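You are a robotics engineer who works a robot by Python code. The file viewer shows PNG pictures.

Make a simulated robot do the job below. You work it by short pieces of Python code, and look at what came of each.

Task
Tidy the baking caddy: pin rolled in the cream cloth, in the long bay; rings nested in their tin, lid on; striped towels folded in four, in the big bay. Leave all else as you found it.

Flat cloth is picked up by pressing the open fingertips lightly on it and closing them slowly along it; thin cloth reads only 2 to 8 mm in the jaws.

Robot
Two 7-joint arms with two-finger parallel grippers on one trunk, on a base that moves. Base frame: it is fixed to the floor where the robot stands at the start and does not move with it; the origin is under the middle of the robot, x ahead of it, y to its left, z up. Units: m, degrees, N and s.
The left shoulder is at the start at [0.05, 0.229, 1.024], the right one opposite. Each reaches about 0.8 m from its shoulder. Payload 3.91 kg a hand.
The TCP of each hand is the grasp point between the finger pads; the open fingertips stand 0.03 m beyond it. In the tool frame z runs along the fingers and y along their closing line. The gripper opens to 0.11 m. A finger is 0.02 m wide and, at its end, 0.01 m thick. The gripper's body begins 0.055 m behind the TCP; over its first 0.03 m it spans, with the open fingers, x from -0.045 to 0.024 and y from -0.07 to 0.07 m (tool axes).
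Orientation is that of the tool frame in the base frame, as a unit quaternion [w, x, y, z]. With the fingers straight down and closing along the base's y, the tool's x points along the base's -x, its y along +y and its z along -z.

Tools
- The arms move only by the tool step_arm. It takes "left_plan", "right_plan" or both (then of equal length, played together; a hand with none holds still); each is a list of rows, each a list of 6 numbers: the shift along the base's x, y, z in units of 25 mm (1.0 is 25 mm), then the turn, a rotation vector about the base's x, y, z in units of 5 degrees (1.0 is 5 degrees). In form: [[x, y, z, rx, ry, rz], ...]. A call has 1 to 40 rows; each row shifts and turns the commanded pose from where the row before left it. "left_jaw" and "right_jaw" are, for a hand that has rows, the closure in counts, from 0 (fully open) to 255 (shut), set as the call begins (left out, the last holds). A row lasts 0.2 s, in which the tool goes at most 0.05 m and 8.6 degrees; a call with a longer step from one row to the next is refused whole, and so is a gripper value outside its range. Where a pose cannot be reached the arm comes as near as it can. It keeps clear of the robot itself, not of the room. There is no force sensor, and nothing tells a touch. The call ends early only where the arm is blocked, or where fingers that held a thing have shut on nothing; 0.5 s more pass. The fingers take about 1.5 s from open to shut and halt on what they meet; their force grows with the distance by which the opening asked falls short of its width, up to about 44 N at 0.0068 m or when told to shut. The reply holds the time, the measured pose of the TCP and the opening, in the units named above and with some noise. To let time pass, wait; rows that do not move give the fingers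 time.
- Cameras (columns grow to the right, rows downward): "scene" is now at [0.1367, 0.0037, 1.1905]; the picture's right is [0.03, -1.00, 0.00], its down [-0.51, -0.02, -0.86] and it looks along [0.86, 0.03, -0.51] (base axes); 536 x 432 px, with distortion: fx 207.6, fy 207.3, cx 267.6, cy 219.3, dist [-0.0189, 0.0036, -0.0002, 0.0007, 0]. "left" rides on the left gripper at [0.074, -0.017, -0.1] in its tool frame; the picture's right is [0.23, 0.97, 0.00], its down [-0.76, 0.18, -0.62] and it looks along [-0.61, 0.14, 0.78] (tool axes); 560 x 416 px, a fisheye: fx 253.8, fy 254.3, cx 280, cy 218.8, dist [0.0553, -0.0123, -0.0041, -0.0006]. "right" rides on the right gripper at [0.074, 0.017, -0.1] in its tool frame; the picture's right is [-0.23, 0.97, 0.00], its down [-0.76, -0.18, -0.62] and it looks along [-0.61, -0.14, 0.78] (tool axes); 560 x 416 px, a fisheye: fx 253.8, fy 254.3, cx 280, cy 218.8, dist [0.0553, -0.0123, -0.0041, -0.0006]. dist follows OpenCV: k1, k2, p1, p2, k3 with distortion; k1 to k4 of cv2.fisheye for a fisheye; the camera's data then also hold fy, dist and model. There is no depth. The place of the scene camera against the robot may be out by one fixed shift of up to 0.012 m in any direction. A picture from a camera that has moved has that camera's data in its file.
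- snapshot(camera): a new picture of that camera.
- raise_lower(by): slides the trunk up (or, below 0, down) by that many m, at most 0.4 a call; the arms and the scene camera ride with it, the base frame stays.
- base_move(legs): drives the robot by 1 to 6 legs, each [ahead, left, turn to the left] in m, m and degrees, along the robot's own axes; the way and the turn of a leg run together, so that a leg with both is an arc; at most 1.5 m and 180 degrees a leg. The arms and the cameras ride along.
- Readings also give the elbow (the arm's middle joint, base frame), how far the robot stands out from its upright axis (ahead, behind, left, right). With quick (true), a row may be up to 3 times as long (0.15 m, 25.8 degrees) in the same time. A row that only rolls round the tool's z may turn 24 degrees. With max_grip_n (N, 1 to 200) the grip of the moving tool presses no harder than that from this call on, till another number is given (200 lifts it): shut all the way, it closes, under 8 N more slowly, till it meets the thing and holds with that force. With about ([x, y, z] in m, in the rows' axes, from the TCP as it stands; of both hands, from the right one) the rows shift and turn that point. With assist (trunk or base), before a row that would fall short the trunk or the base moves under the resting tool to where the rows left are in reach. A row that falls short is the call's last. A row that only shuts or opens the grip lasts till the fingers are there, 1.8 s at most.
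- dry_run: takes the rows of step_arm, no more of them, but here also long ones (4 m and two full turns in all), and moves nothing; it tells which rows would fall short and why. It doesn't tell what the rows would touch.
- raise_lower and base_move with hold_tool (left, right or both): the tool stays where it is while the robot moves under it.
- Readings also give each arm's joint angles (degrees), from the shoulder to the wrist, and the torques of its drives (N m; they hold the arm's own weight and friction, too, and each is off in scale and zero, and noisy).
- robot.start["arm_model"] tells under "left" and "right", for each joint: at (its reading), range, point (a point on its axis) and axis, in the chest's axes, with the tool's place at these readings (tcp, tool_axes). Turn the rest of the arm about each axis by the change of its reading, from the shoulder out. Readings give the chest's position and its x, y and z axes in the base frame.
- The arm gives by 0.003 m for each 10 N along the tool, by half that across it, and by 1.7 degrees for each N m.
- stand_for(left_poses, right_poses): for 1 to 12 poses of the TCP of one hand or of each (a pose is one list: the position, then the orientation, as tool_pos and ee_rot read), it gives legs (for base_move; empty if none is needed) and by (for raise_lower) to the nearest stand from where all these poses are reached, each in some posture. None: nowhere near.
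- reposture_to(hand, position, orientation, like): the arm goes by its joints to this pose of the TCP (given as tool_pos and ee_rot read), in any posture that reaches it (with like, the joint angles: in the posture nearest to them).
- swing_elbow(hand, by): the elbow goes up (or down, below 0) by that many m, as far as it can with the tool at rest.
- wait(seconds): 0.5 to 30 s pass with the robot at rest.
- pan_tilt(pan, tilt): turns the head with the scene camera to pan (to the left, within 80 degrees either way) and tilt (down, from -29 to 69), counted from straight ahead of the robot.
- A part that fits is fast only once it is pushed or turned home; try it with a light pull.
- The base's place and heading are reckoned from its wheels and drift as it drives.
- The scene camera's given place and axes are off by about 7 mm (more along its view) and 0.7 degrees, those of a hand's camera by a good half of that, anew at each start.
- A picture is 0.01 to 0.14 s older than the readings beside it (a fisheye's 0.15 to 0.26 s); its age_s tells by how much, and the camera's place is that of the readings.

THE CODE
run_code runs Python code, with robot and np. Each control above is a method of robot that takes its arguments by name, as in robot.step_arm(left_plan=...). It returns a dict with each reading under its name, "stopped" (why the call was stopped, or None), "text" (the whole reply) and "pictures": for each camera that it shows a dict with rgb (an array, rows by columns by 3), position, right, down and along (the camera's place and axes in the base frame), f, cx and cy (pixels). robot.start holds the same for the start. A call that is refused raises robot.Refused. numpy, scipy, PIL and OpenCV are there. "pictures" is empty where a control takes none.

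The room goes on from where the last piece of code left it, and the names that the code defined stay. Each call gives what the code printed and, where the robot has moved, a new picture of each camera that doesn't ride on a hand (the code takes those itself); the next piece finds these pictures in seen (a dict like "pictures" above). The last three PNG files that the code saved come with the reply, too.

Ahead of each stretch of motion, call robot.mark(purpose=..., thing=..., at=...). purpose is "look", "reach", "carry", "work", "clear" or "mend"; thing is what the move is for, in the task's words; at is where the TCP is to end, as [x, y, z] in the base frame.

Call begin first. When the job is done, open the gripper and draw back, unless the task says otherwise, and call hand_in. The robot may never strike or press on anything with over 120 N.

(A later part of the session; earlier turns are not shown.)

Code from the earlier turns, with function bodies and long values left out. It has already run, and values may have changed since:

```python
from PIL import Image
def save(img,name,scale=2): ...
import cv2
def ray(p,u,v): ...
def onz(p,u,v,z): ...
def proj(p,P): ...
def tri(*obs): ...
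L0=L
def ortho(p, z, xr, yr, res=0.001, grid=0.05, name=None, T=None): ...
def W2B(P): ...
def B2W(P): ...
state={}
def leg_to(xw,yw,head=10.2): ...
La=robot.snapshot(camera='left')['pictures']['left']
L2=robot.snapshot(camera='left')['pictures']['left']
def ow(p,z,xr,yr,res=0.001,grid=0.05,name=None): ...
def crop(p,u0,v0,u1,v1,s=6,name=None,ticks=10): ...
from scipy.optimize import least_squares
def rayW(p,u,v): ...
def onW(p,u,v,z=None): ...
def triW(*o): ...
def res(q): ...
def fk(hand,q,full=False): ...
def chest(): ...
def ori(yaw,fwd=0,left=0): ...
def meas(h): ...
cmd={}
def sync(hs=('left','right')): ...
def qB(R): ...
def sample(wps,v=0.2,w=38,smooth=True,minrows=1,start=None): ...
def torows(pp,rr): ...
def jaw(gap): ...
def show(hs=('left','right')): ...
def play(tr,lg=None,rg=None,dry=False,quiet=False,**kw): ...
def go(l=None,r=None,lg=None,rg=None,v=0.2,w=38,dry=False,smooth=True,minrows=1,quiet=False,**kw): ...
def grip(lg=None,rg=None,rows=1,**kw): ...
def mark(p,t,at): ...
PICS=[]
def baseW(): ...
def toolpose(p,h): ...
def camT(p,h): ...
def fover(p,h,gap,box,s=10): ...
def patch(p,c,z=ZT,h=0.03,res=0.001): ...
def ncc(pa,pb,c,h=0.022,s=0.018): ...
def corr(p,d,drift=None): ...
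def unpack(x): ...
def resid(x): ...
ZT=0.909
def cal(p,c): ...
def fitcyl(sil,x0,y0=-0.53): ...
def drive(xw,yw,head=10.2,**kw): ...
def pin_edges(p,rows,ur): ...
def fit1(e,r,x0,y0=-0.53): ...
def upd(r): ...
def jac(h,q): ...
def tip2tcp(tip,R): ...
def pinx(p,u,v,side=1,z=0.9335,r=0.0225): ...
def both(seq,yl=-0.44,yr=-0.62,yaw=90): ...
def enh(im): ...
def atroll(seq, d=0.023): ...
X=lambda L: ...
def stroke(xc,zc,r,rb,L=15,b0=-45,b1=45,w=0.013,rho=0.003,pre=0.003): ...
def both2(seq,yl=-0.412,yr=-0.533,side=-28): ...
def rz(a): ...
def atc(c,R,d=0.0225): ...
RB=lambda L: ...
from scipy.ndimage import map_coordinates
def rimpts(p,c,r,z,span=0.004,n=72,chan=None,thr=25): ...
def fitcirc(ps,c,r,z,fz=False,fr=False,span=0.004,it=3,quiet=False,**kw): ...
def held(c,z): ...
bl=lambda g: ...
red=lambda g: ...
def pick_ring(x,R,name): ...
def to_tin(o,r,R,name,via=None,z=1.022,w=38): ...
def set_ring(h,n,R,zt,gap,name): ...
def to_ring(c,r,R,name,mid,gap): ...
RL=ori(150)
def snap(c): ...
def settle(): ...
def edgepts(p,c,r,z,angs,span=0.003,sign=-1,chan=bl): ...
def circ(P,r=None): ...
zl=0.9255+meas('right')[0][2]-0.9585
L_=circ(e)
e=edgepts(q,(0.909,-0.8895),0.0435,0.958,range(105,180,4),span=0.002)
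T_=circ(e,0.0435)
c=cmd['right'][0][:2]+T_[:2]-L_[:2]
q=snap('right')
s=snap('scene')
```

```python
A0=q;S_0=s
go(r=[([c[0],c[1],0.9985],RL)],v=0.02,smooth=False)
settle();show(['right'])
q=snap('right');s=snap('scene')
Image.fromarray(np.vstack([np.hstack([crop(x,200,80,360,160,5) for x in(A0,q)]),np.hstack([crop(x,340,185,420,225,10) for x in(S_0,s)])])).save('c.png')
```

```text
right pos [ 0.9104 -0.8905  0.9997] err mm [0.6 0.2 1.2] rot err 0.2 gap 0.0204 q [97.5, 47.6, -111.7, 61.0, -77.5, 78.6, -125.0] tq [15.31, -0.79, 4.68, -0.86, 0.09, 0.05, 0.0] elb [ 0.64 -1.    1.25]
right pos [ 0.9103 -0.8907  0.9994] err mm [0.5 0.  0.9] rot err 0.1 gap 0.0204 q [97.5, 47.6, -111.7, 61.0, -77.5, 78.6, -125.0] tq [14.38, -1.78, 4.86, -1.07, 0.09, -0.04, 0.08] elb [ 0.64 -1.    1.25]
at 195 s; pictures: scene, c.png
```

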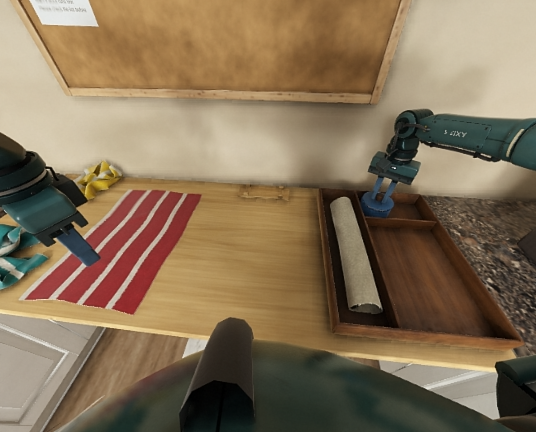

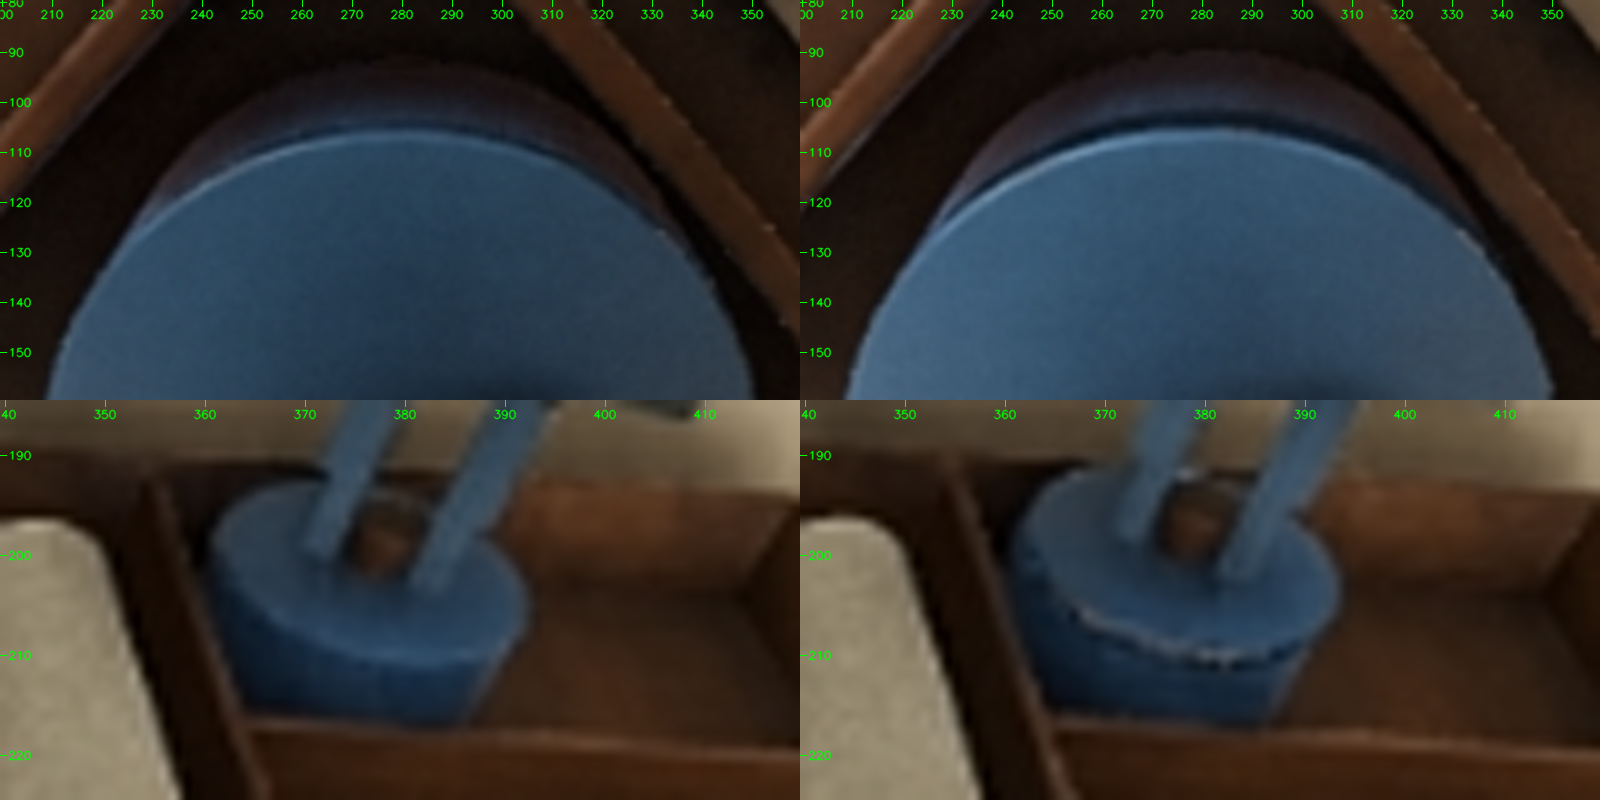

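```python
go(r=[([c[0],c[1],1.008],RL)],v=0.04,smooth=False,quiet=True)
s1=snap('scene')
try:
    go(r=[([c[0],c[1],0.996],RL),([c[0],c[1],0.976],RL)],v=[0.03,0.02],smooth=False,max_grip_n=40)
except RuntimeError: pass
settle();show(['right']);A1=snap('right')
print(cmd['right'][0])
```

```text
right pos [ 0.9102 -0.89    0.9922] err mm [ 0.4  0.7 16.2] rot err 0.4 gap 0.0202 q [97.3, 47.0, -113.6, 60.3, -76.2, 76.5, -125.5] tq [2.3, -2.91, -0.59, 0.19, 0.27, -1.19, 0.06] elb [ 0.64 -1.    1.24]
right pos [ 0.9103 -0.89    0.992 ] err mm [ 0.5  0.8 16. ] rot err 0.4 gap 0.02 q [97.3, 47.0, -113.6, 60.3, -76.2, 76.5, -125.5] tq [2.77, -2.67, -0.71, 0.62, 0.22, -1.17, 0.09] elb [ 0.64 -1.    1.24]
[ 0.90977623 -0.89071602  0.976     ]
at 198 s; pictures: scene
```

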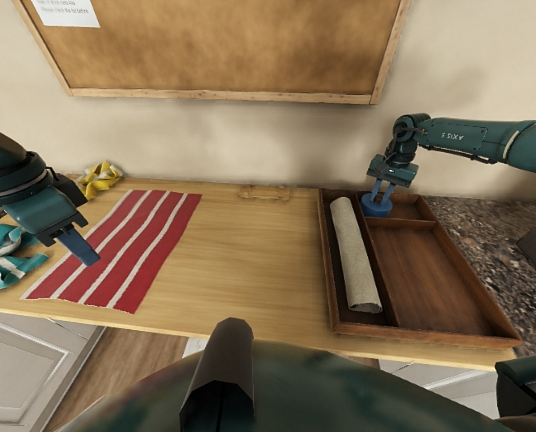

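```python
go(r=[([c[0],c[1],0.9955],RL)],v=0.03,smooth=False)
settle();show(['right'])
q=snap('right');s=snap('scene')
Image.fromarray(np.vstack([np.hstack([crop(x,200,80,360,160,5) for x in(A1,q)]),np.hstack([crop(x,340,180,420,225,10) for x in(s1,s)])])).save('c.png')
```

```text
right pos [ 0.9109 -0.8905  0.9964] err mm [1.1 0.2 0.9] rot err 0.1 gap 0.02 q [98.1, 47.2, -113.5, 60.8, -76.3, 77.6, -125.2] tq [15.11, -1.51, 4.73, -1.06, 0.04, -0.08, 0.01] elb [ 0.64 -1.    1.25]
right pos [ 0.9108 -0.8905  0.9965] err mm [1.  0.3 1. ] rot err 0.1 gap 0.02 q [98.1, 47.2, -113.5, 60.9, -76.3, 77.6, -125.2] tq [14.68, -1.07, 4.27, -1.95, 0.05, -0.08, 0.0] elb [ 0.64 -1.    1.25]
at 200 s; pictures: scene, c.png
```

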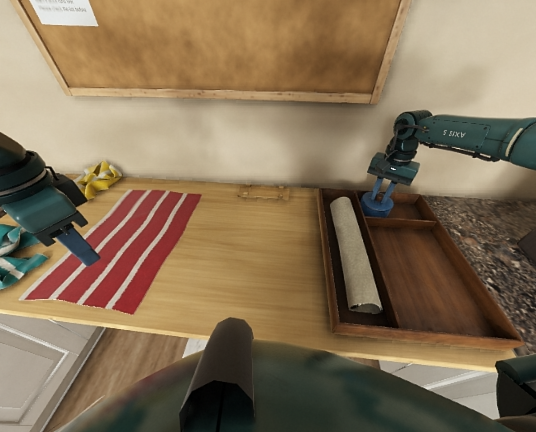

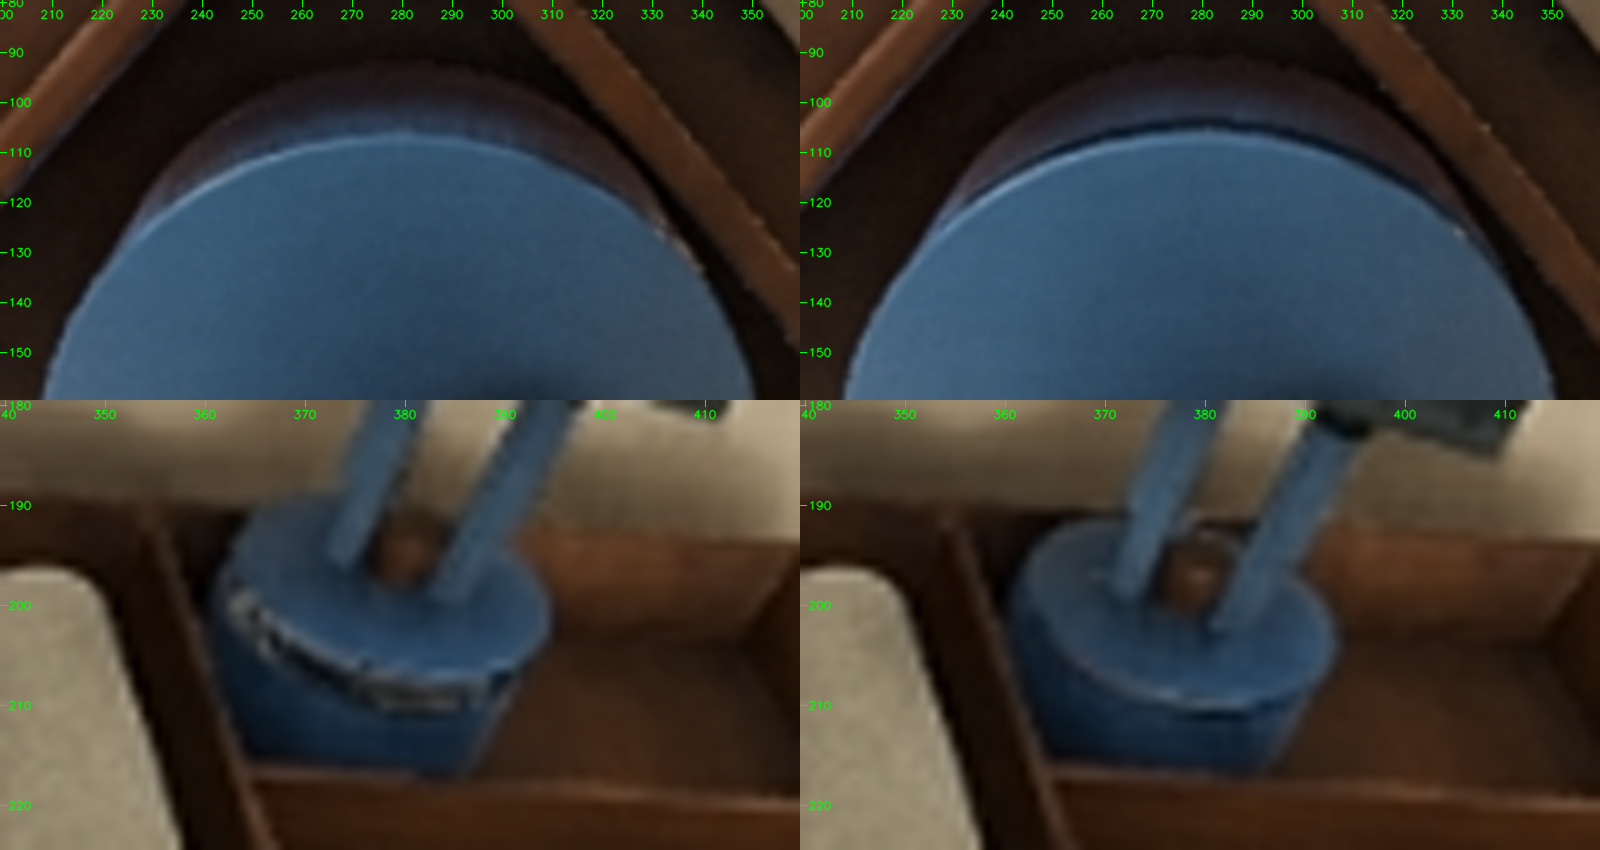

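```python
go(r=[([c[0],c[1],0.9895],RL)],v=0.02,smooth=False)
mark('clear','lid',[0.80,-0.86,1.10])
grip(rg=0.04,quiet=True)
p0=cmd['right'][0]
go(r=[(p0+[0,0,0.04],RL),([0.76,-0.84,1.10],ori(175))],v=[0.1,0.2])
q=snap('right');s=snap('scene')
Image.fromarray(np.hstack([crop(q,180,180,380,290,4),crop(s,310,175,440,246,6)[:440].repeat(1,0) if False else cv2.resize(crop(s,310,175,440,250,6),(763,440))])).save('c.png')
save(np.vstack([La['rgb'],L2['rgb']]),'l.png')
```

```text
right pos [ 0.9112 -0.8904  0.9922] err mm [1.4 0.3 2.7] rot err 0.2 gap 0.02 q [97.5, 47.2, -113.4, 60.7, -76.4, 77.0, -125.3] tq [13.69, -1.07, 4.4, -1.26, 0.02, -0.17, 0.01] elb [ 0.64 -1.    1.24]
right pos [ 0.7601 -0.84    1.1014] err mm [0.1 0.  1.4] rot err 0.5 gap 0.04 q [116.2, 64.3, -110.0, 106.7, -78.8, 90.5, -120.7] tq [10.03, -4.6, 5.38, -1.36, 0.16, -0.02, -0.03] elb [ 0.57 -1.07  1.29]
at 204 s; pictures: scene, c.png, l.png
```

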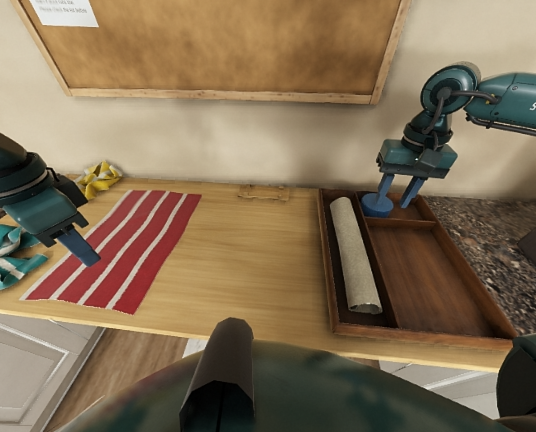

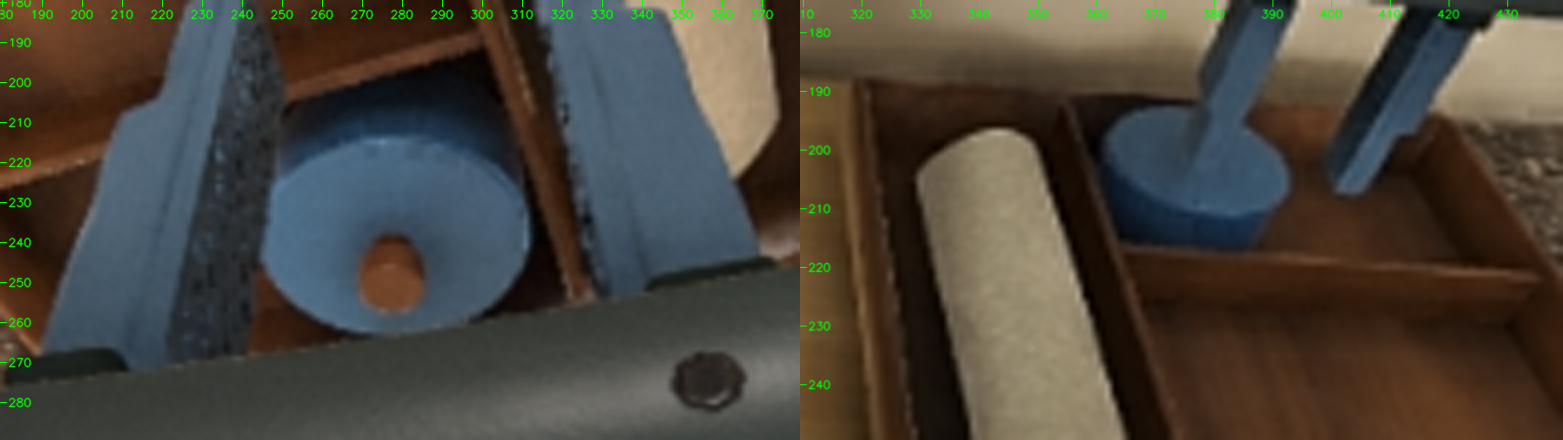

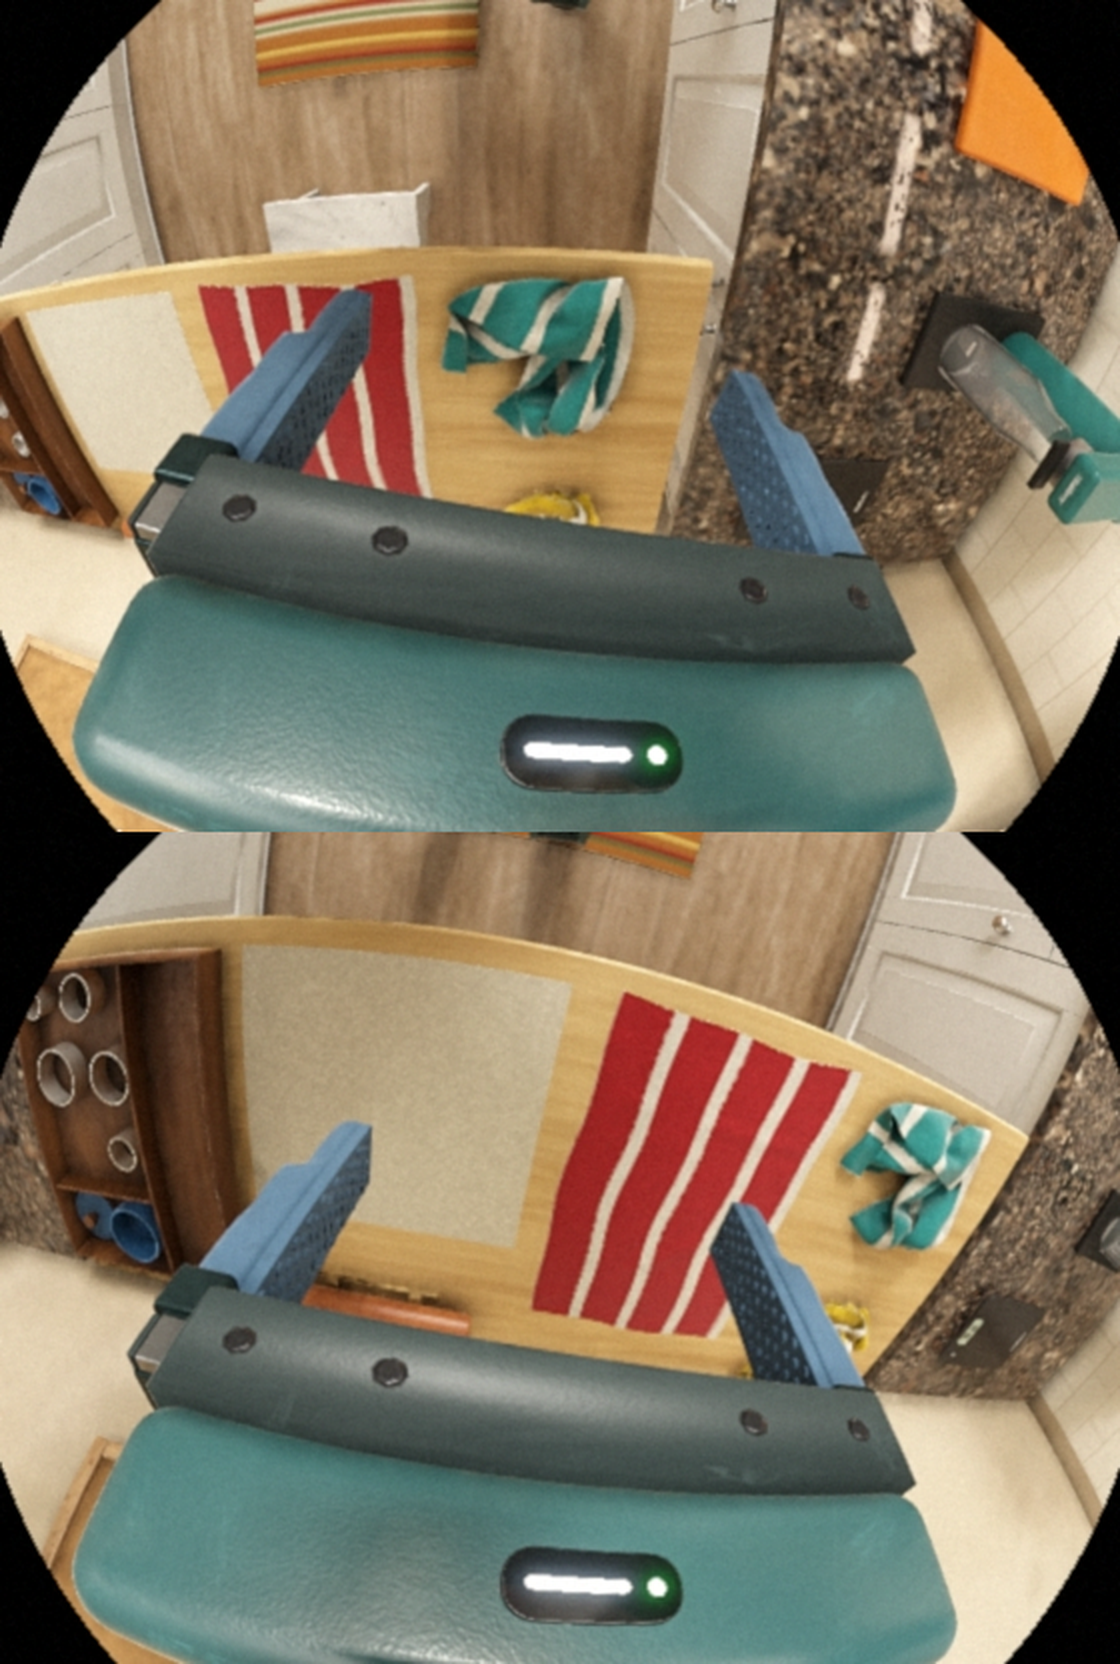

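```python
Lac=cal(La,'left');L0c=cal(L0,'left')
print('soda base',onW(Lac,902/2,385/2,0.9),onW(Lac,940/2,295/2,0.9),triW((Lac,902/2,385/2),(L0c,983/2,490/2)))
print('top ray',[onW(Lac,1048/2,495/2,z).round(2) for z in(1.2,1.25,1.3)])
print('counter edge',onW(Lac,760/2,130/2,0.9),'table corner',onW(Lac,711/2,266/2))
mark('reach','red striped towel',[0.84,-0.065,0.94])
drive(0.25,-0.09,18.2)
show()
p=snap('left');q=snap('right');s=snap('scene')
save(np.vstack([p['rgb'],q['rgb']]),'l.png')
Image.fromarray(np.vstack([ow(x,ZT,(0.48,1.04),(-0.45,0.35),0.0008,0.05) for x in(s,q)])).save('o.png')
```

```text
soda base [0.61889996 0.60720316 0.9       ] [0.48106023 0.60693058 0.9       ] (array([0.6106, 0.5915, 0.9158]), [0.001, 0.001])
top ray [array([0.54, 0.56, 1.2 ]), array([0.49, 0.46, 1.25]), array([0.44, 0.35, 1.3 ])]
counter edge [0.34085516 0.31508036 0.9       ] table corner [0.48830922 0.28709013 0.909     ]
base (array([ 0.2473, -0.0981]), 17.8) None [0.2651, -0.0522, 1.2241]
left pos [0.5653 0.1891 1.1196] err mm [0. 0. 0.] rot err 0.0 gap 0.0224 q [133.4, 60.7, -121.6, 126.4, 110.5, -84.3, 18.7] tq [8.98, -5.0, 4.69, -1.6, 0.07, -0.13, 0.05] elb [0.36 0.41 1.33]
right pos [ 0.7216 -0.3598  1.1011] err mm [0. 0. 0.] rot err 0.0 gap 0.04 q [116.1, 64.2, -110.1, 106.5, -78.7, 90.5, -120.7] tq [10.33, -3.87, 5.26, -0.81, 0.08, -0.11, 0.0] elb [ 0.51 -0.57  1.28]
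at 209 s; pictures: scene, l.png, o.png
```

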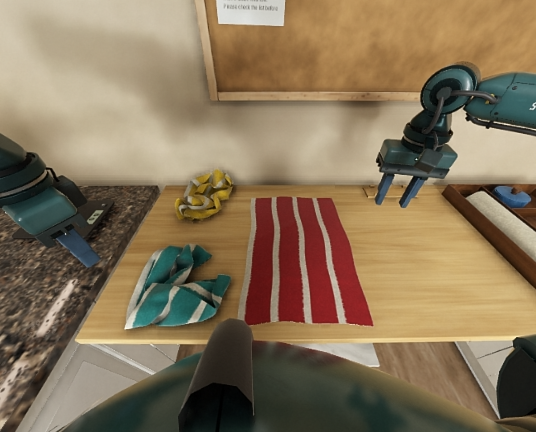

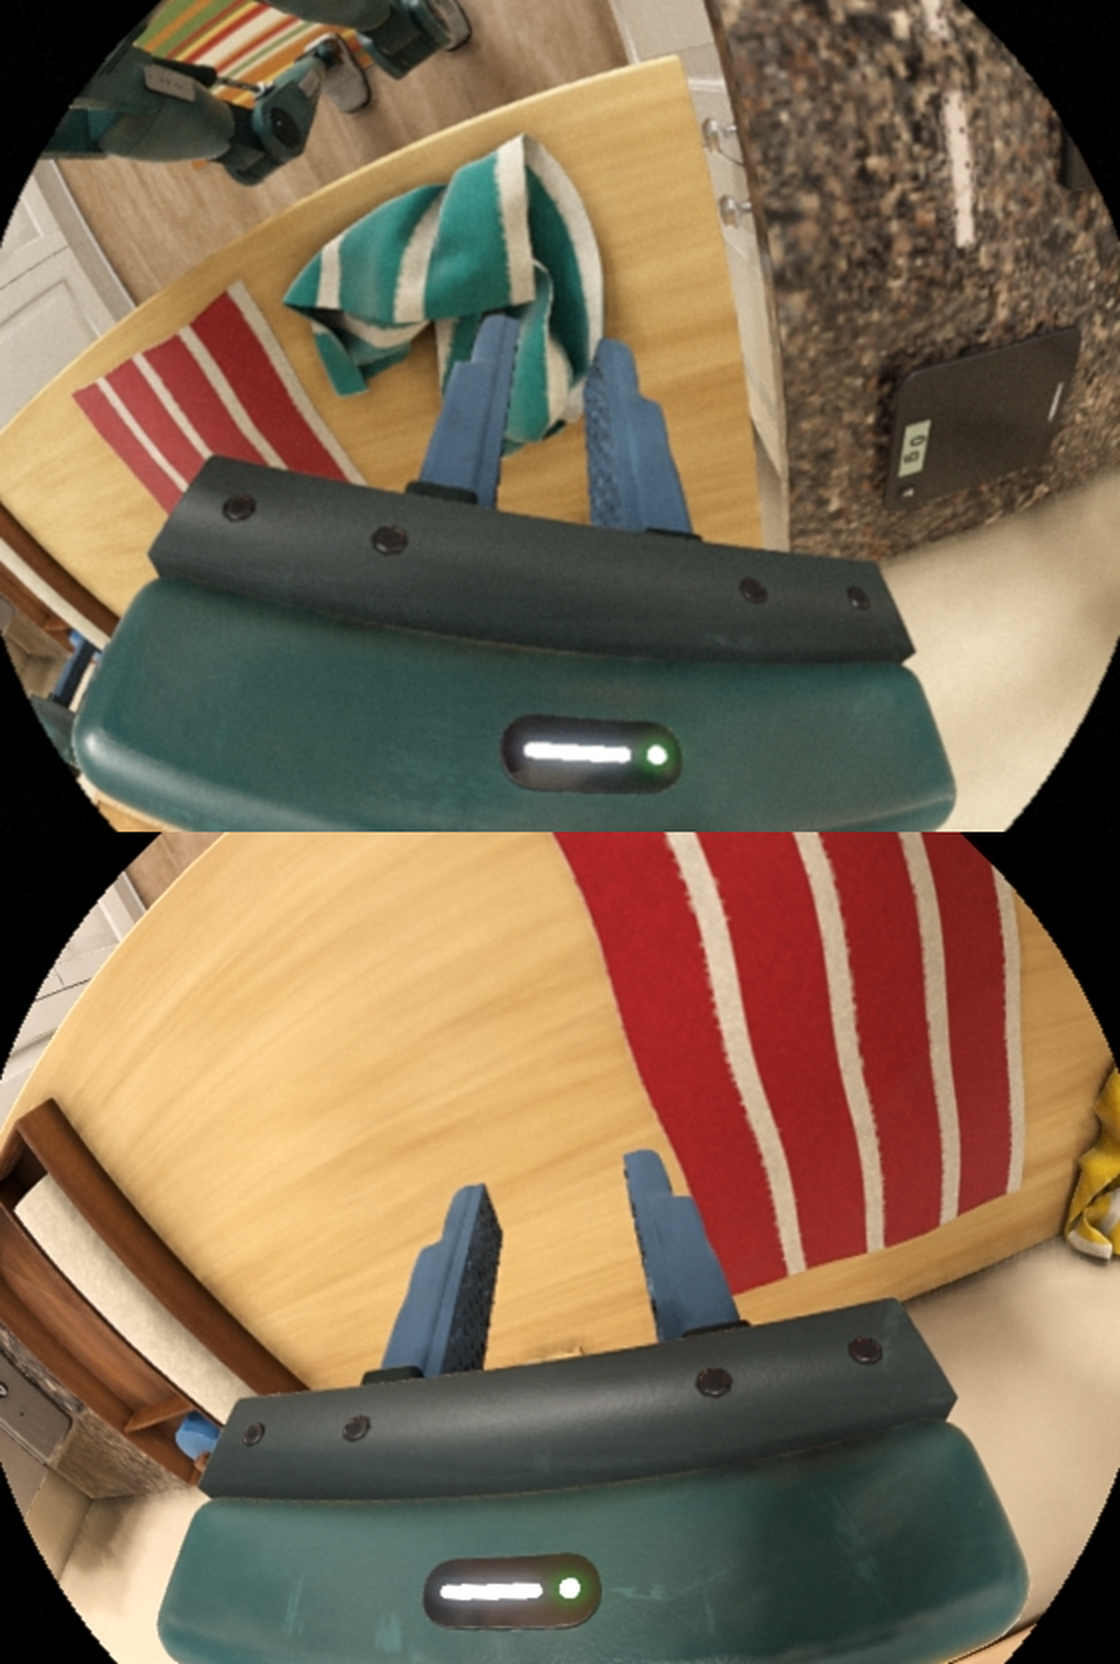

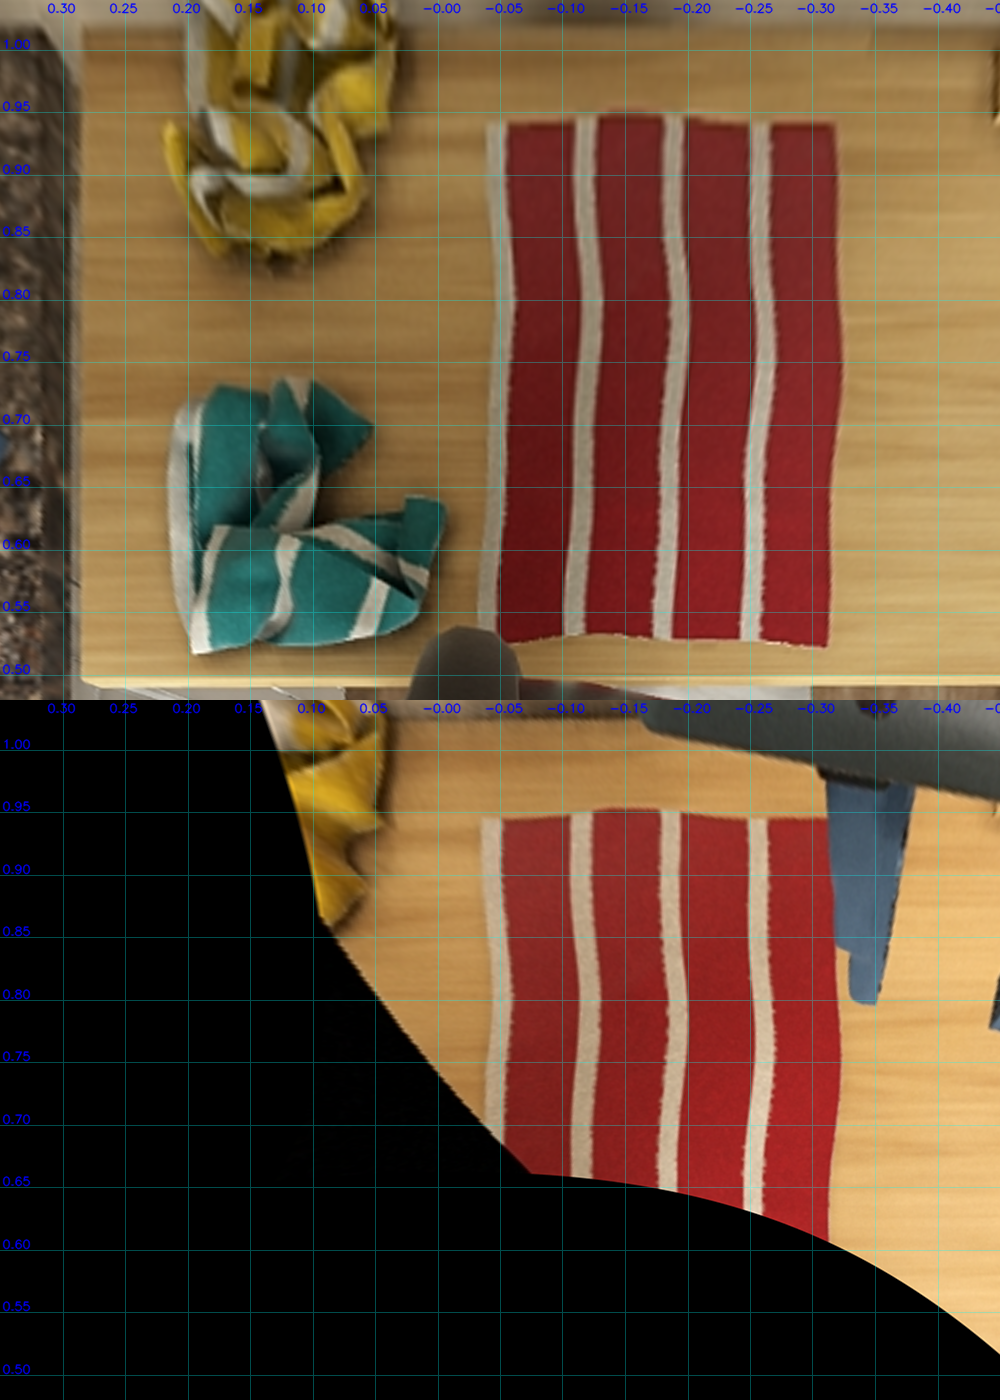

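```python
def tp_(tip,R): return (tip2tcp(tip,R),R)
XL,XR=0.625,0.843
def foldY(seq,yaw=180,dl=0.0,dr=-0.005,xl=None,xr=None):
    xl=xl or XL;xr=xr or XR
    return dict(l=[tp_([xl,y+dl,z+0.001],ori(yaw,0,L)) for y,z,L in seq],r=[tp_([xr,y+dr,z],ori(yaw,0,L)) for y,z,L in seq])
app=[(-0.064,0.96,0),(-0.064,0.91,0)]
arc=[(-0.095,0.96,0),(-0.13,1.0,0),(-0.18,1.01,5),(-0.23,0.995,12),(-0.275,0.945,20)]
d=go(**foldY(app+arc),dry=True)
```

```text
19 rows; left hand would fall short: row 17, 18, 19 (row 17: joint 2 at its end (1 is at the shoulder); short by 0.037 m and 4.0 degrees; no clear posture reaches the last pose from here; it does with the base 0.0 m ahead and -0.1 to the left; it does with the tool turned by [-30.0, -5.0, 0.0] degrees about the base axes; with assist the robot looks for a place from which the rows are in reach)
at 209 s; pictures: scene
```

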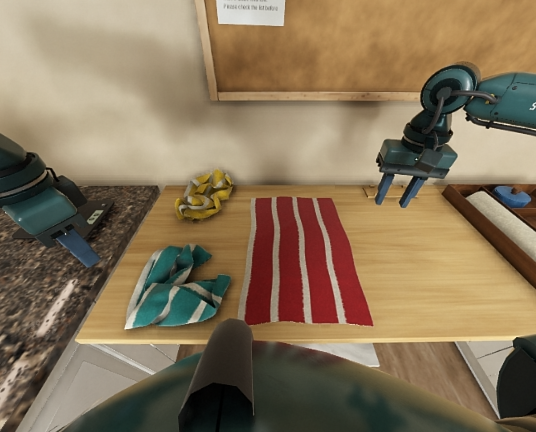

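```python
mark('reach','red striped towel',[XR,-0.069,0.94])
w=foldY([(-0.064,0.99,0),(-0.064,0.935,0),(-0.064,0.9095,0)])
w['l'][0]=([0.61,-0.01,1.05],ori(172));w['r'][0]=([0.82,-0.12,1.04],ori(180))
go(**w,lg=0.04,rg=0.04,v=[0.2,0.14,0.04])
p=snap('left');q=snap('right');save(np.vstack([p['rgb'],q['rgb']]),'l.png')
```

```text
left pos [ 0.6248 -0.0636  0.9415] err mm [-0.2  0.4  1. ] rot err 0.3 gap 0.0404 q [106.3, 3.8, -124.5, 101.8, 101.6, -54.7, 81.4] tq [12.27, 0.84, 4.02, -0.44, 0.05, 0.11, 0.05] elb [0.57 0.18 1.3 ]
right pos [ 0.8426 -0.0684  0.9414] err mm [-0.4  0.6  1.9] rot err 0.4 gap 0.04 q [87.5, 3.4, -108.2, 46.2, -78.5, 75.0, -131.0] tq [14.94, -0.3, 2.97, -0.75, 0.0, -0.13, 0.0] elb [ 0.64 -0.28  1.2 ]
at 212 s; pictures: scene, l.png
```

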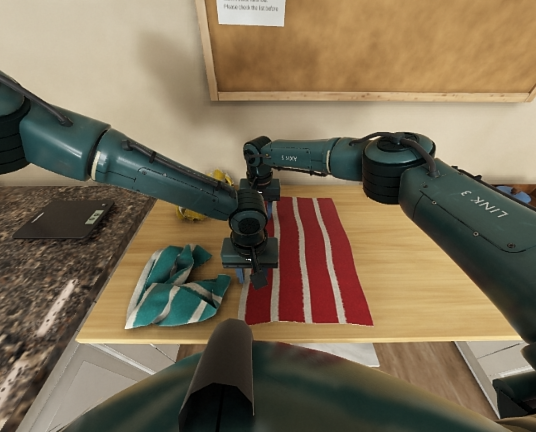

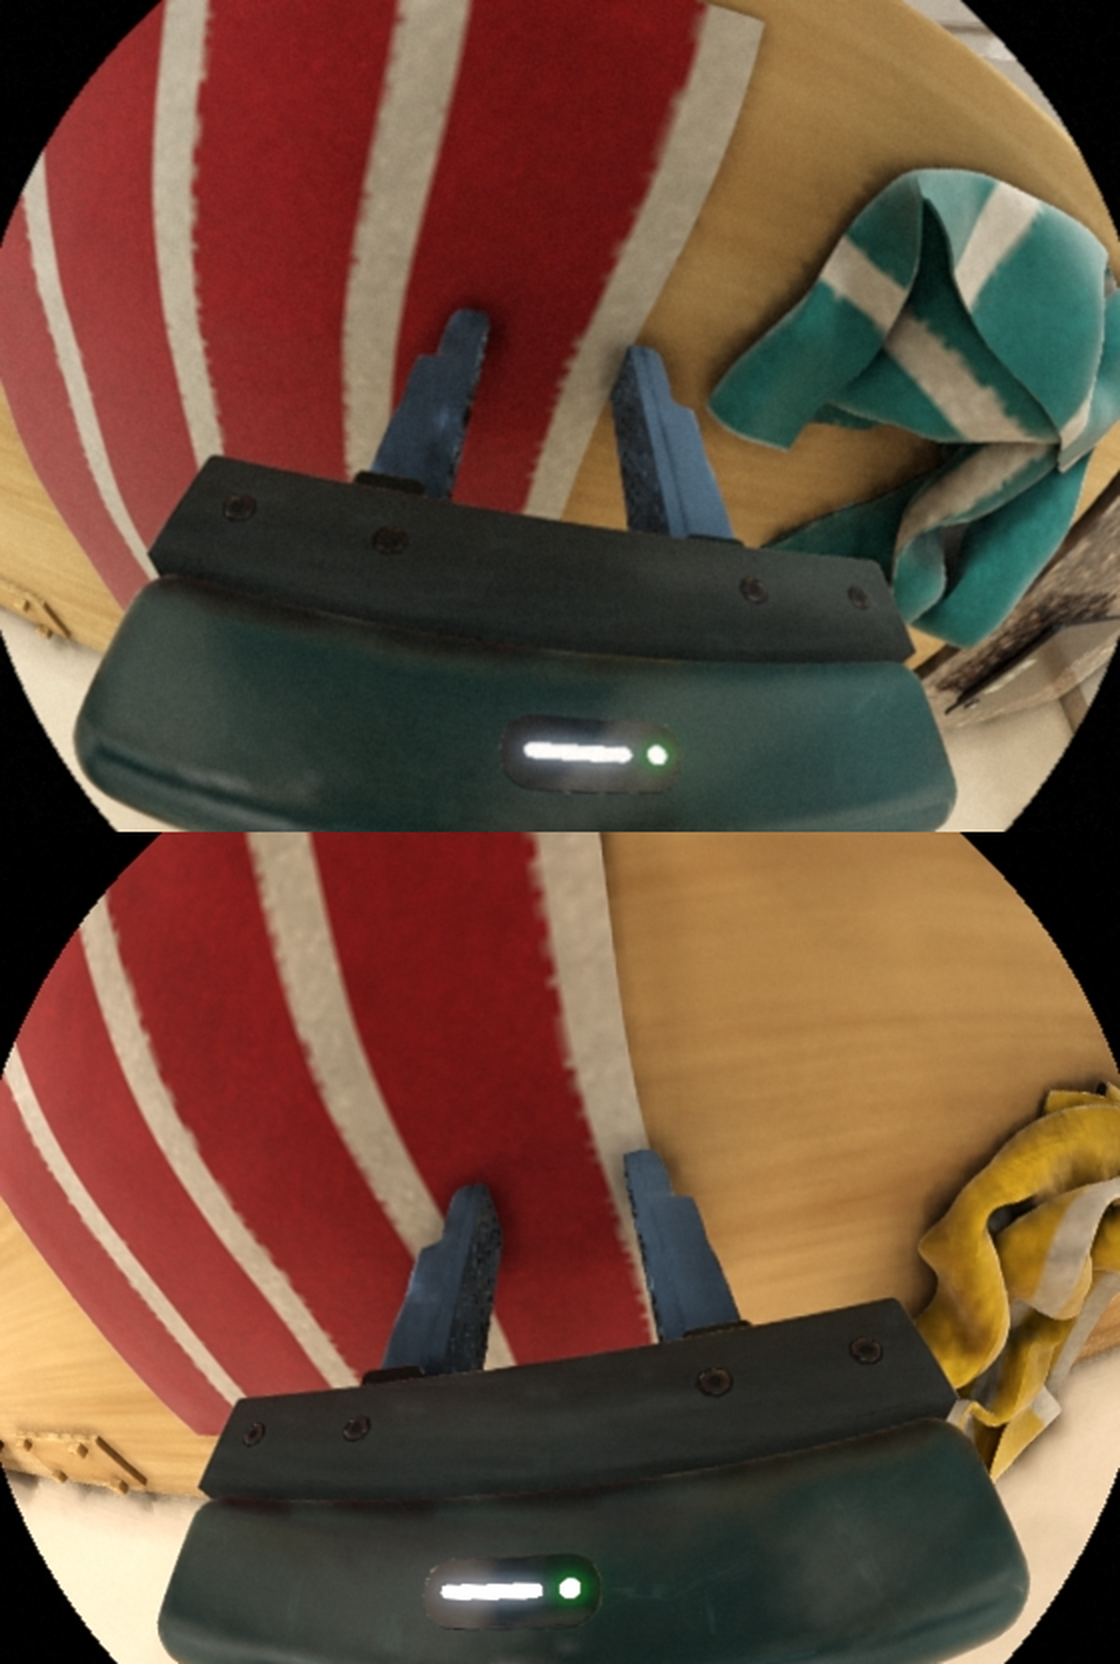

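```python
mark('work','red striped towel',[XR,-0.084,0.94])
pl,pr=cmd['left'][0],cmd['right'][0]
go(l=[(pl+[0,-0.001,-0.0018],None),(pl+[0,-0.014,-0.0018],None)],r=[(pr+[0,-0.001,-0.0008],None),(pr+[0,-0.014,-0.0008],None)],lg=0,rg=0,v=0.0085,smooth=False,max_grip_n=7.5)
grip(lg=0,rg=0,max_grip_n=25)
p=snap('left');q=snap('right');save(np.vstack([p['rgb'],q['rgb']]),'l.png')
```

```text
left pos [ 0.6256 -0.0778  0.9413] err mm [0.6 0.2 2.6] rot err 0.6 gap 0.0024 q [106.5, 1.1, -124.5, 100.0, 102.8, -54.2, 82.3] tq [10.66, -0.1, 2.81, 0.64, 0.26, 0.0, 0.05] elb [0.57 0.16 1.3 ]
right pos [ 0.8423 -0.0819  0.9414] err mm [-0.7  1.1  2.7] rot err 0.4 gap 0.0024 q [88.1, 6.3, -108.5, 49.8, -79.2, 74.3, -130.3] tq [14.17, 0.41, 2.13, -0.72, -0.22, 0.11, 0.06] elb [ 0.64 -0.29  1.21]
left pos [ 0.6256 -0.0778  0.9413] err mm [0.6 0.2 2.6] rot err 0.6 gap 0.0024 q [106.6, 1.1, -124.6, 100.0, 102.8, -54.2, 82.3] tq [10.39, 0.31, 3.21, 0.47, 0.37, -0.04, 0.05] elb [0.57 0.16 1.3 ]
right pos [ 0.8425 -0.0817  0.9414] err mm [-0.5  1.3  2.7] rot err 0.1 gap 0.0022 q [88.0, 5.9, -108.5, 49.2, -79.0, 74.7, -130.3] tq [14.37, -0.66, 1.98, -1.04, 0.02, -0.18, 0.05] elb [ 0.64 -0.29  1.21]
at 216 s; pictures: scene, l.png
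```

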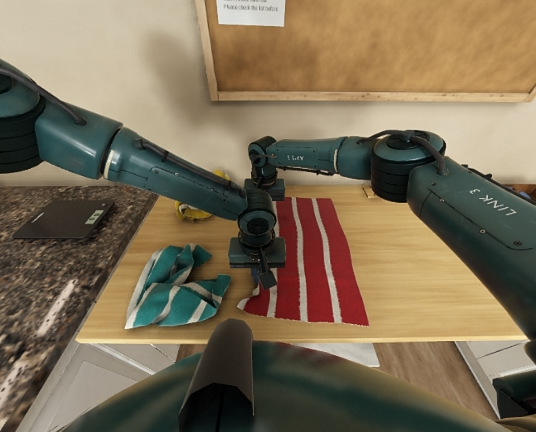

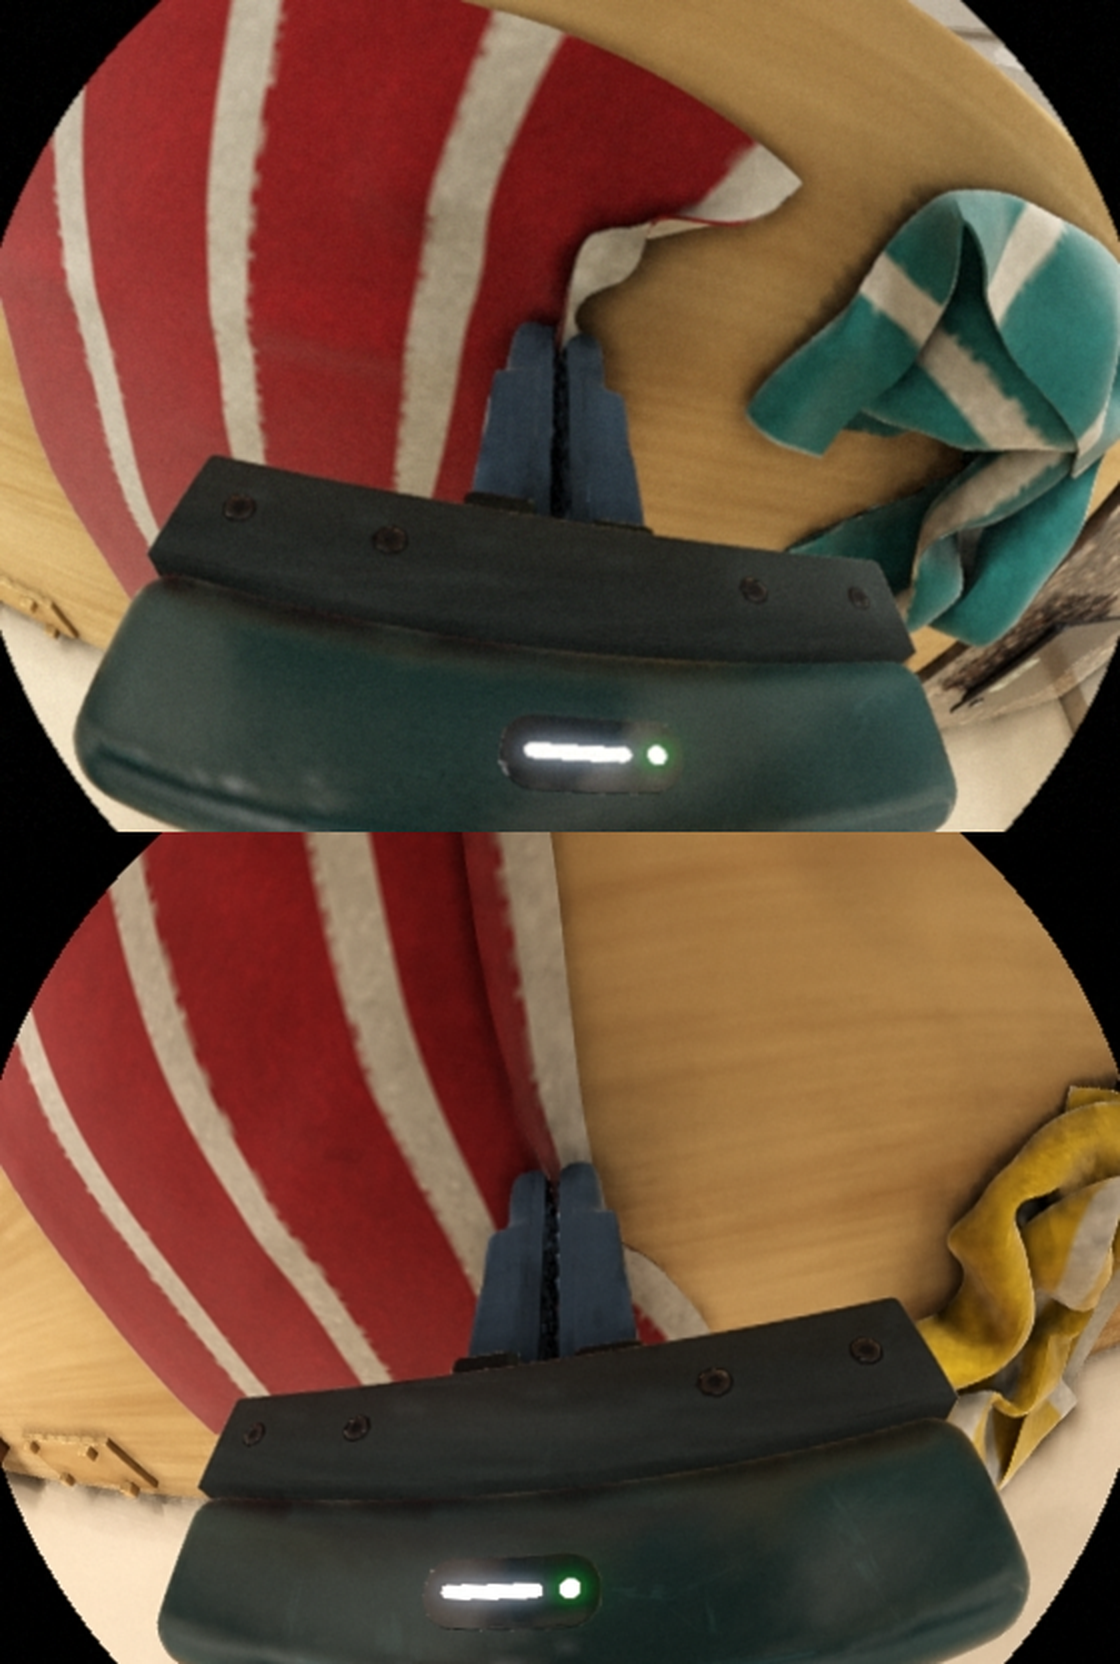

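```python
mark('work','red striped towel',[XR,-0.30,0.96])
go(**foldY([(-0.082,0.935,0),(-0.10,0.975,0),(-0.135,1.0,3)]),v=0.09)
p=snap('left');q=snap('right');s=snap('scene');save(np.vstack([p['rgb'],q['rgb']]),'l.png');crop(s,200,150,400,340,6,'c.png');
```

```text
left pos [ 0.6249 -0.1357  1.0314] err mm [-0.1  0.9  0.4] rot err 0.1 gap 0.0024 q [113.8, -6.0, -113.6, 92.1, 114.6, -68.1, 80.2] tq [12.19, 3.35, 4.72, -1.38, 0.05, -0.06, 0.04] elb [0.56 0.12 1.34]
right pos [ 0.8425 -0.1412  1.0301] err mm [-0.5  0.3  0.1] rot err 0.3 gap 0.0022 q [97.5, 20.1, -104.9, 64.4, -76.6, 80.0, -130.0] tq [16.04, -0.73, 4.36, -1.54, 0.03, -0.23, 0.07] elb [ 0.64 -0.37  1.26]
at 219 s; pictures: scene, l.png, c.png
```

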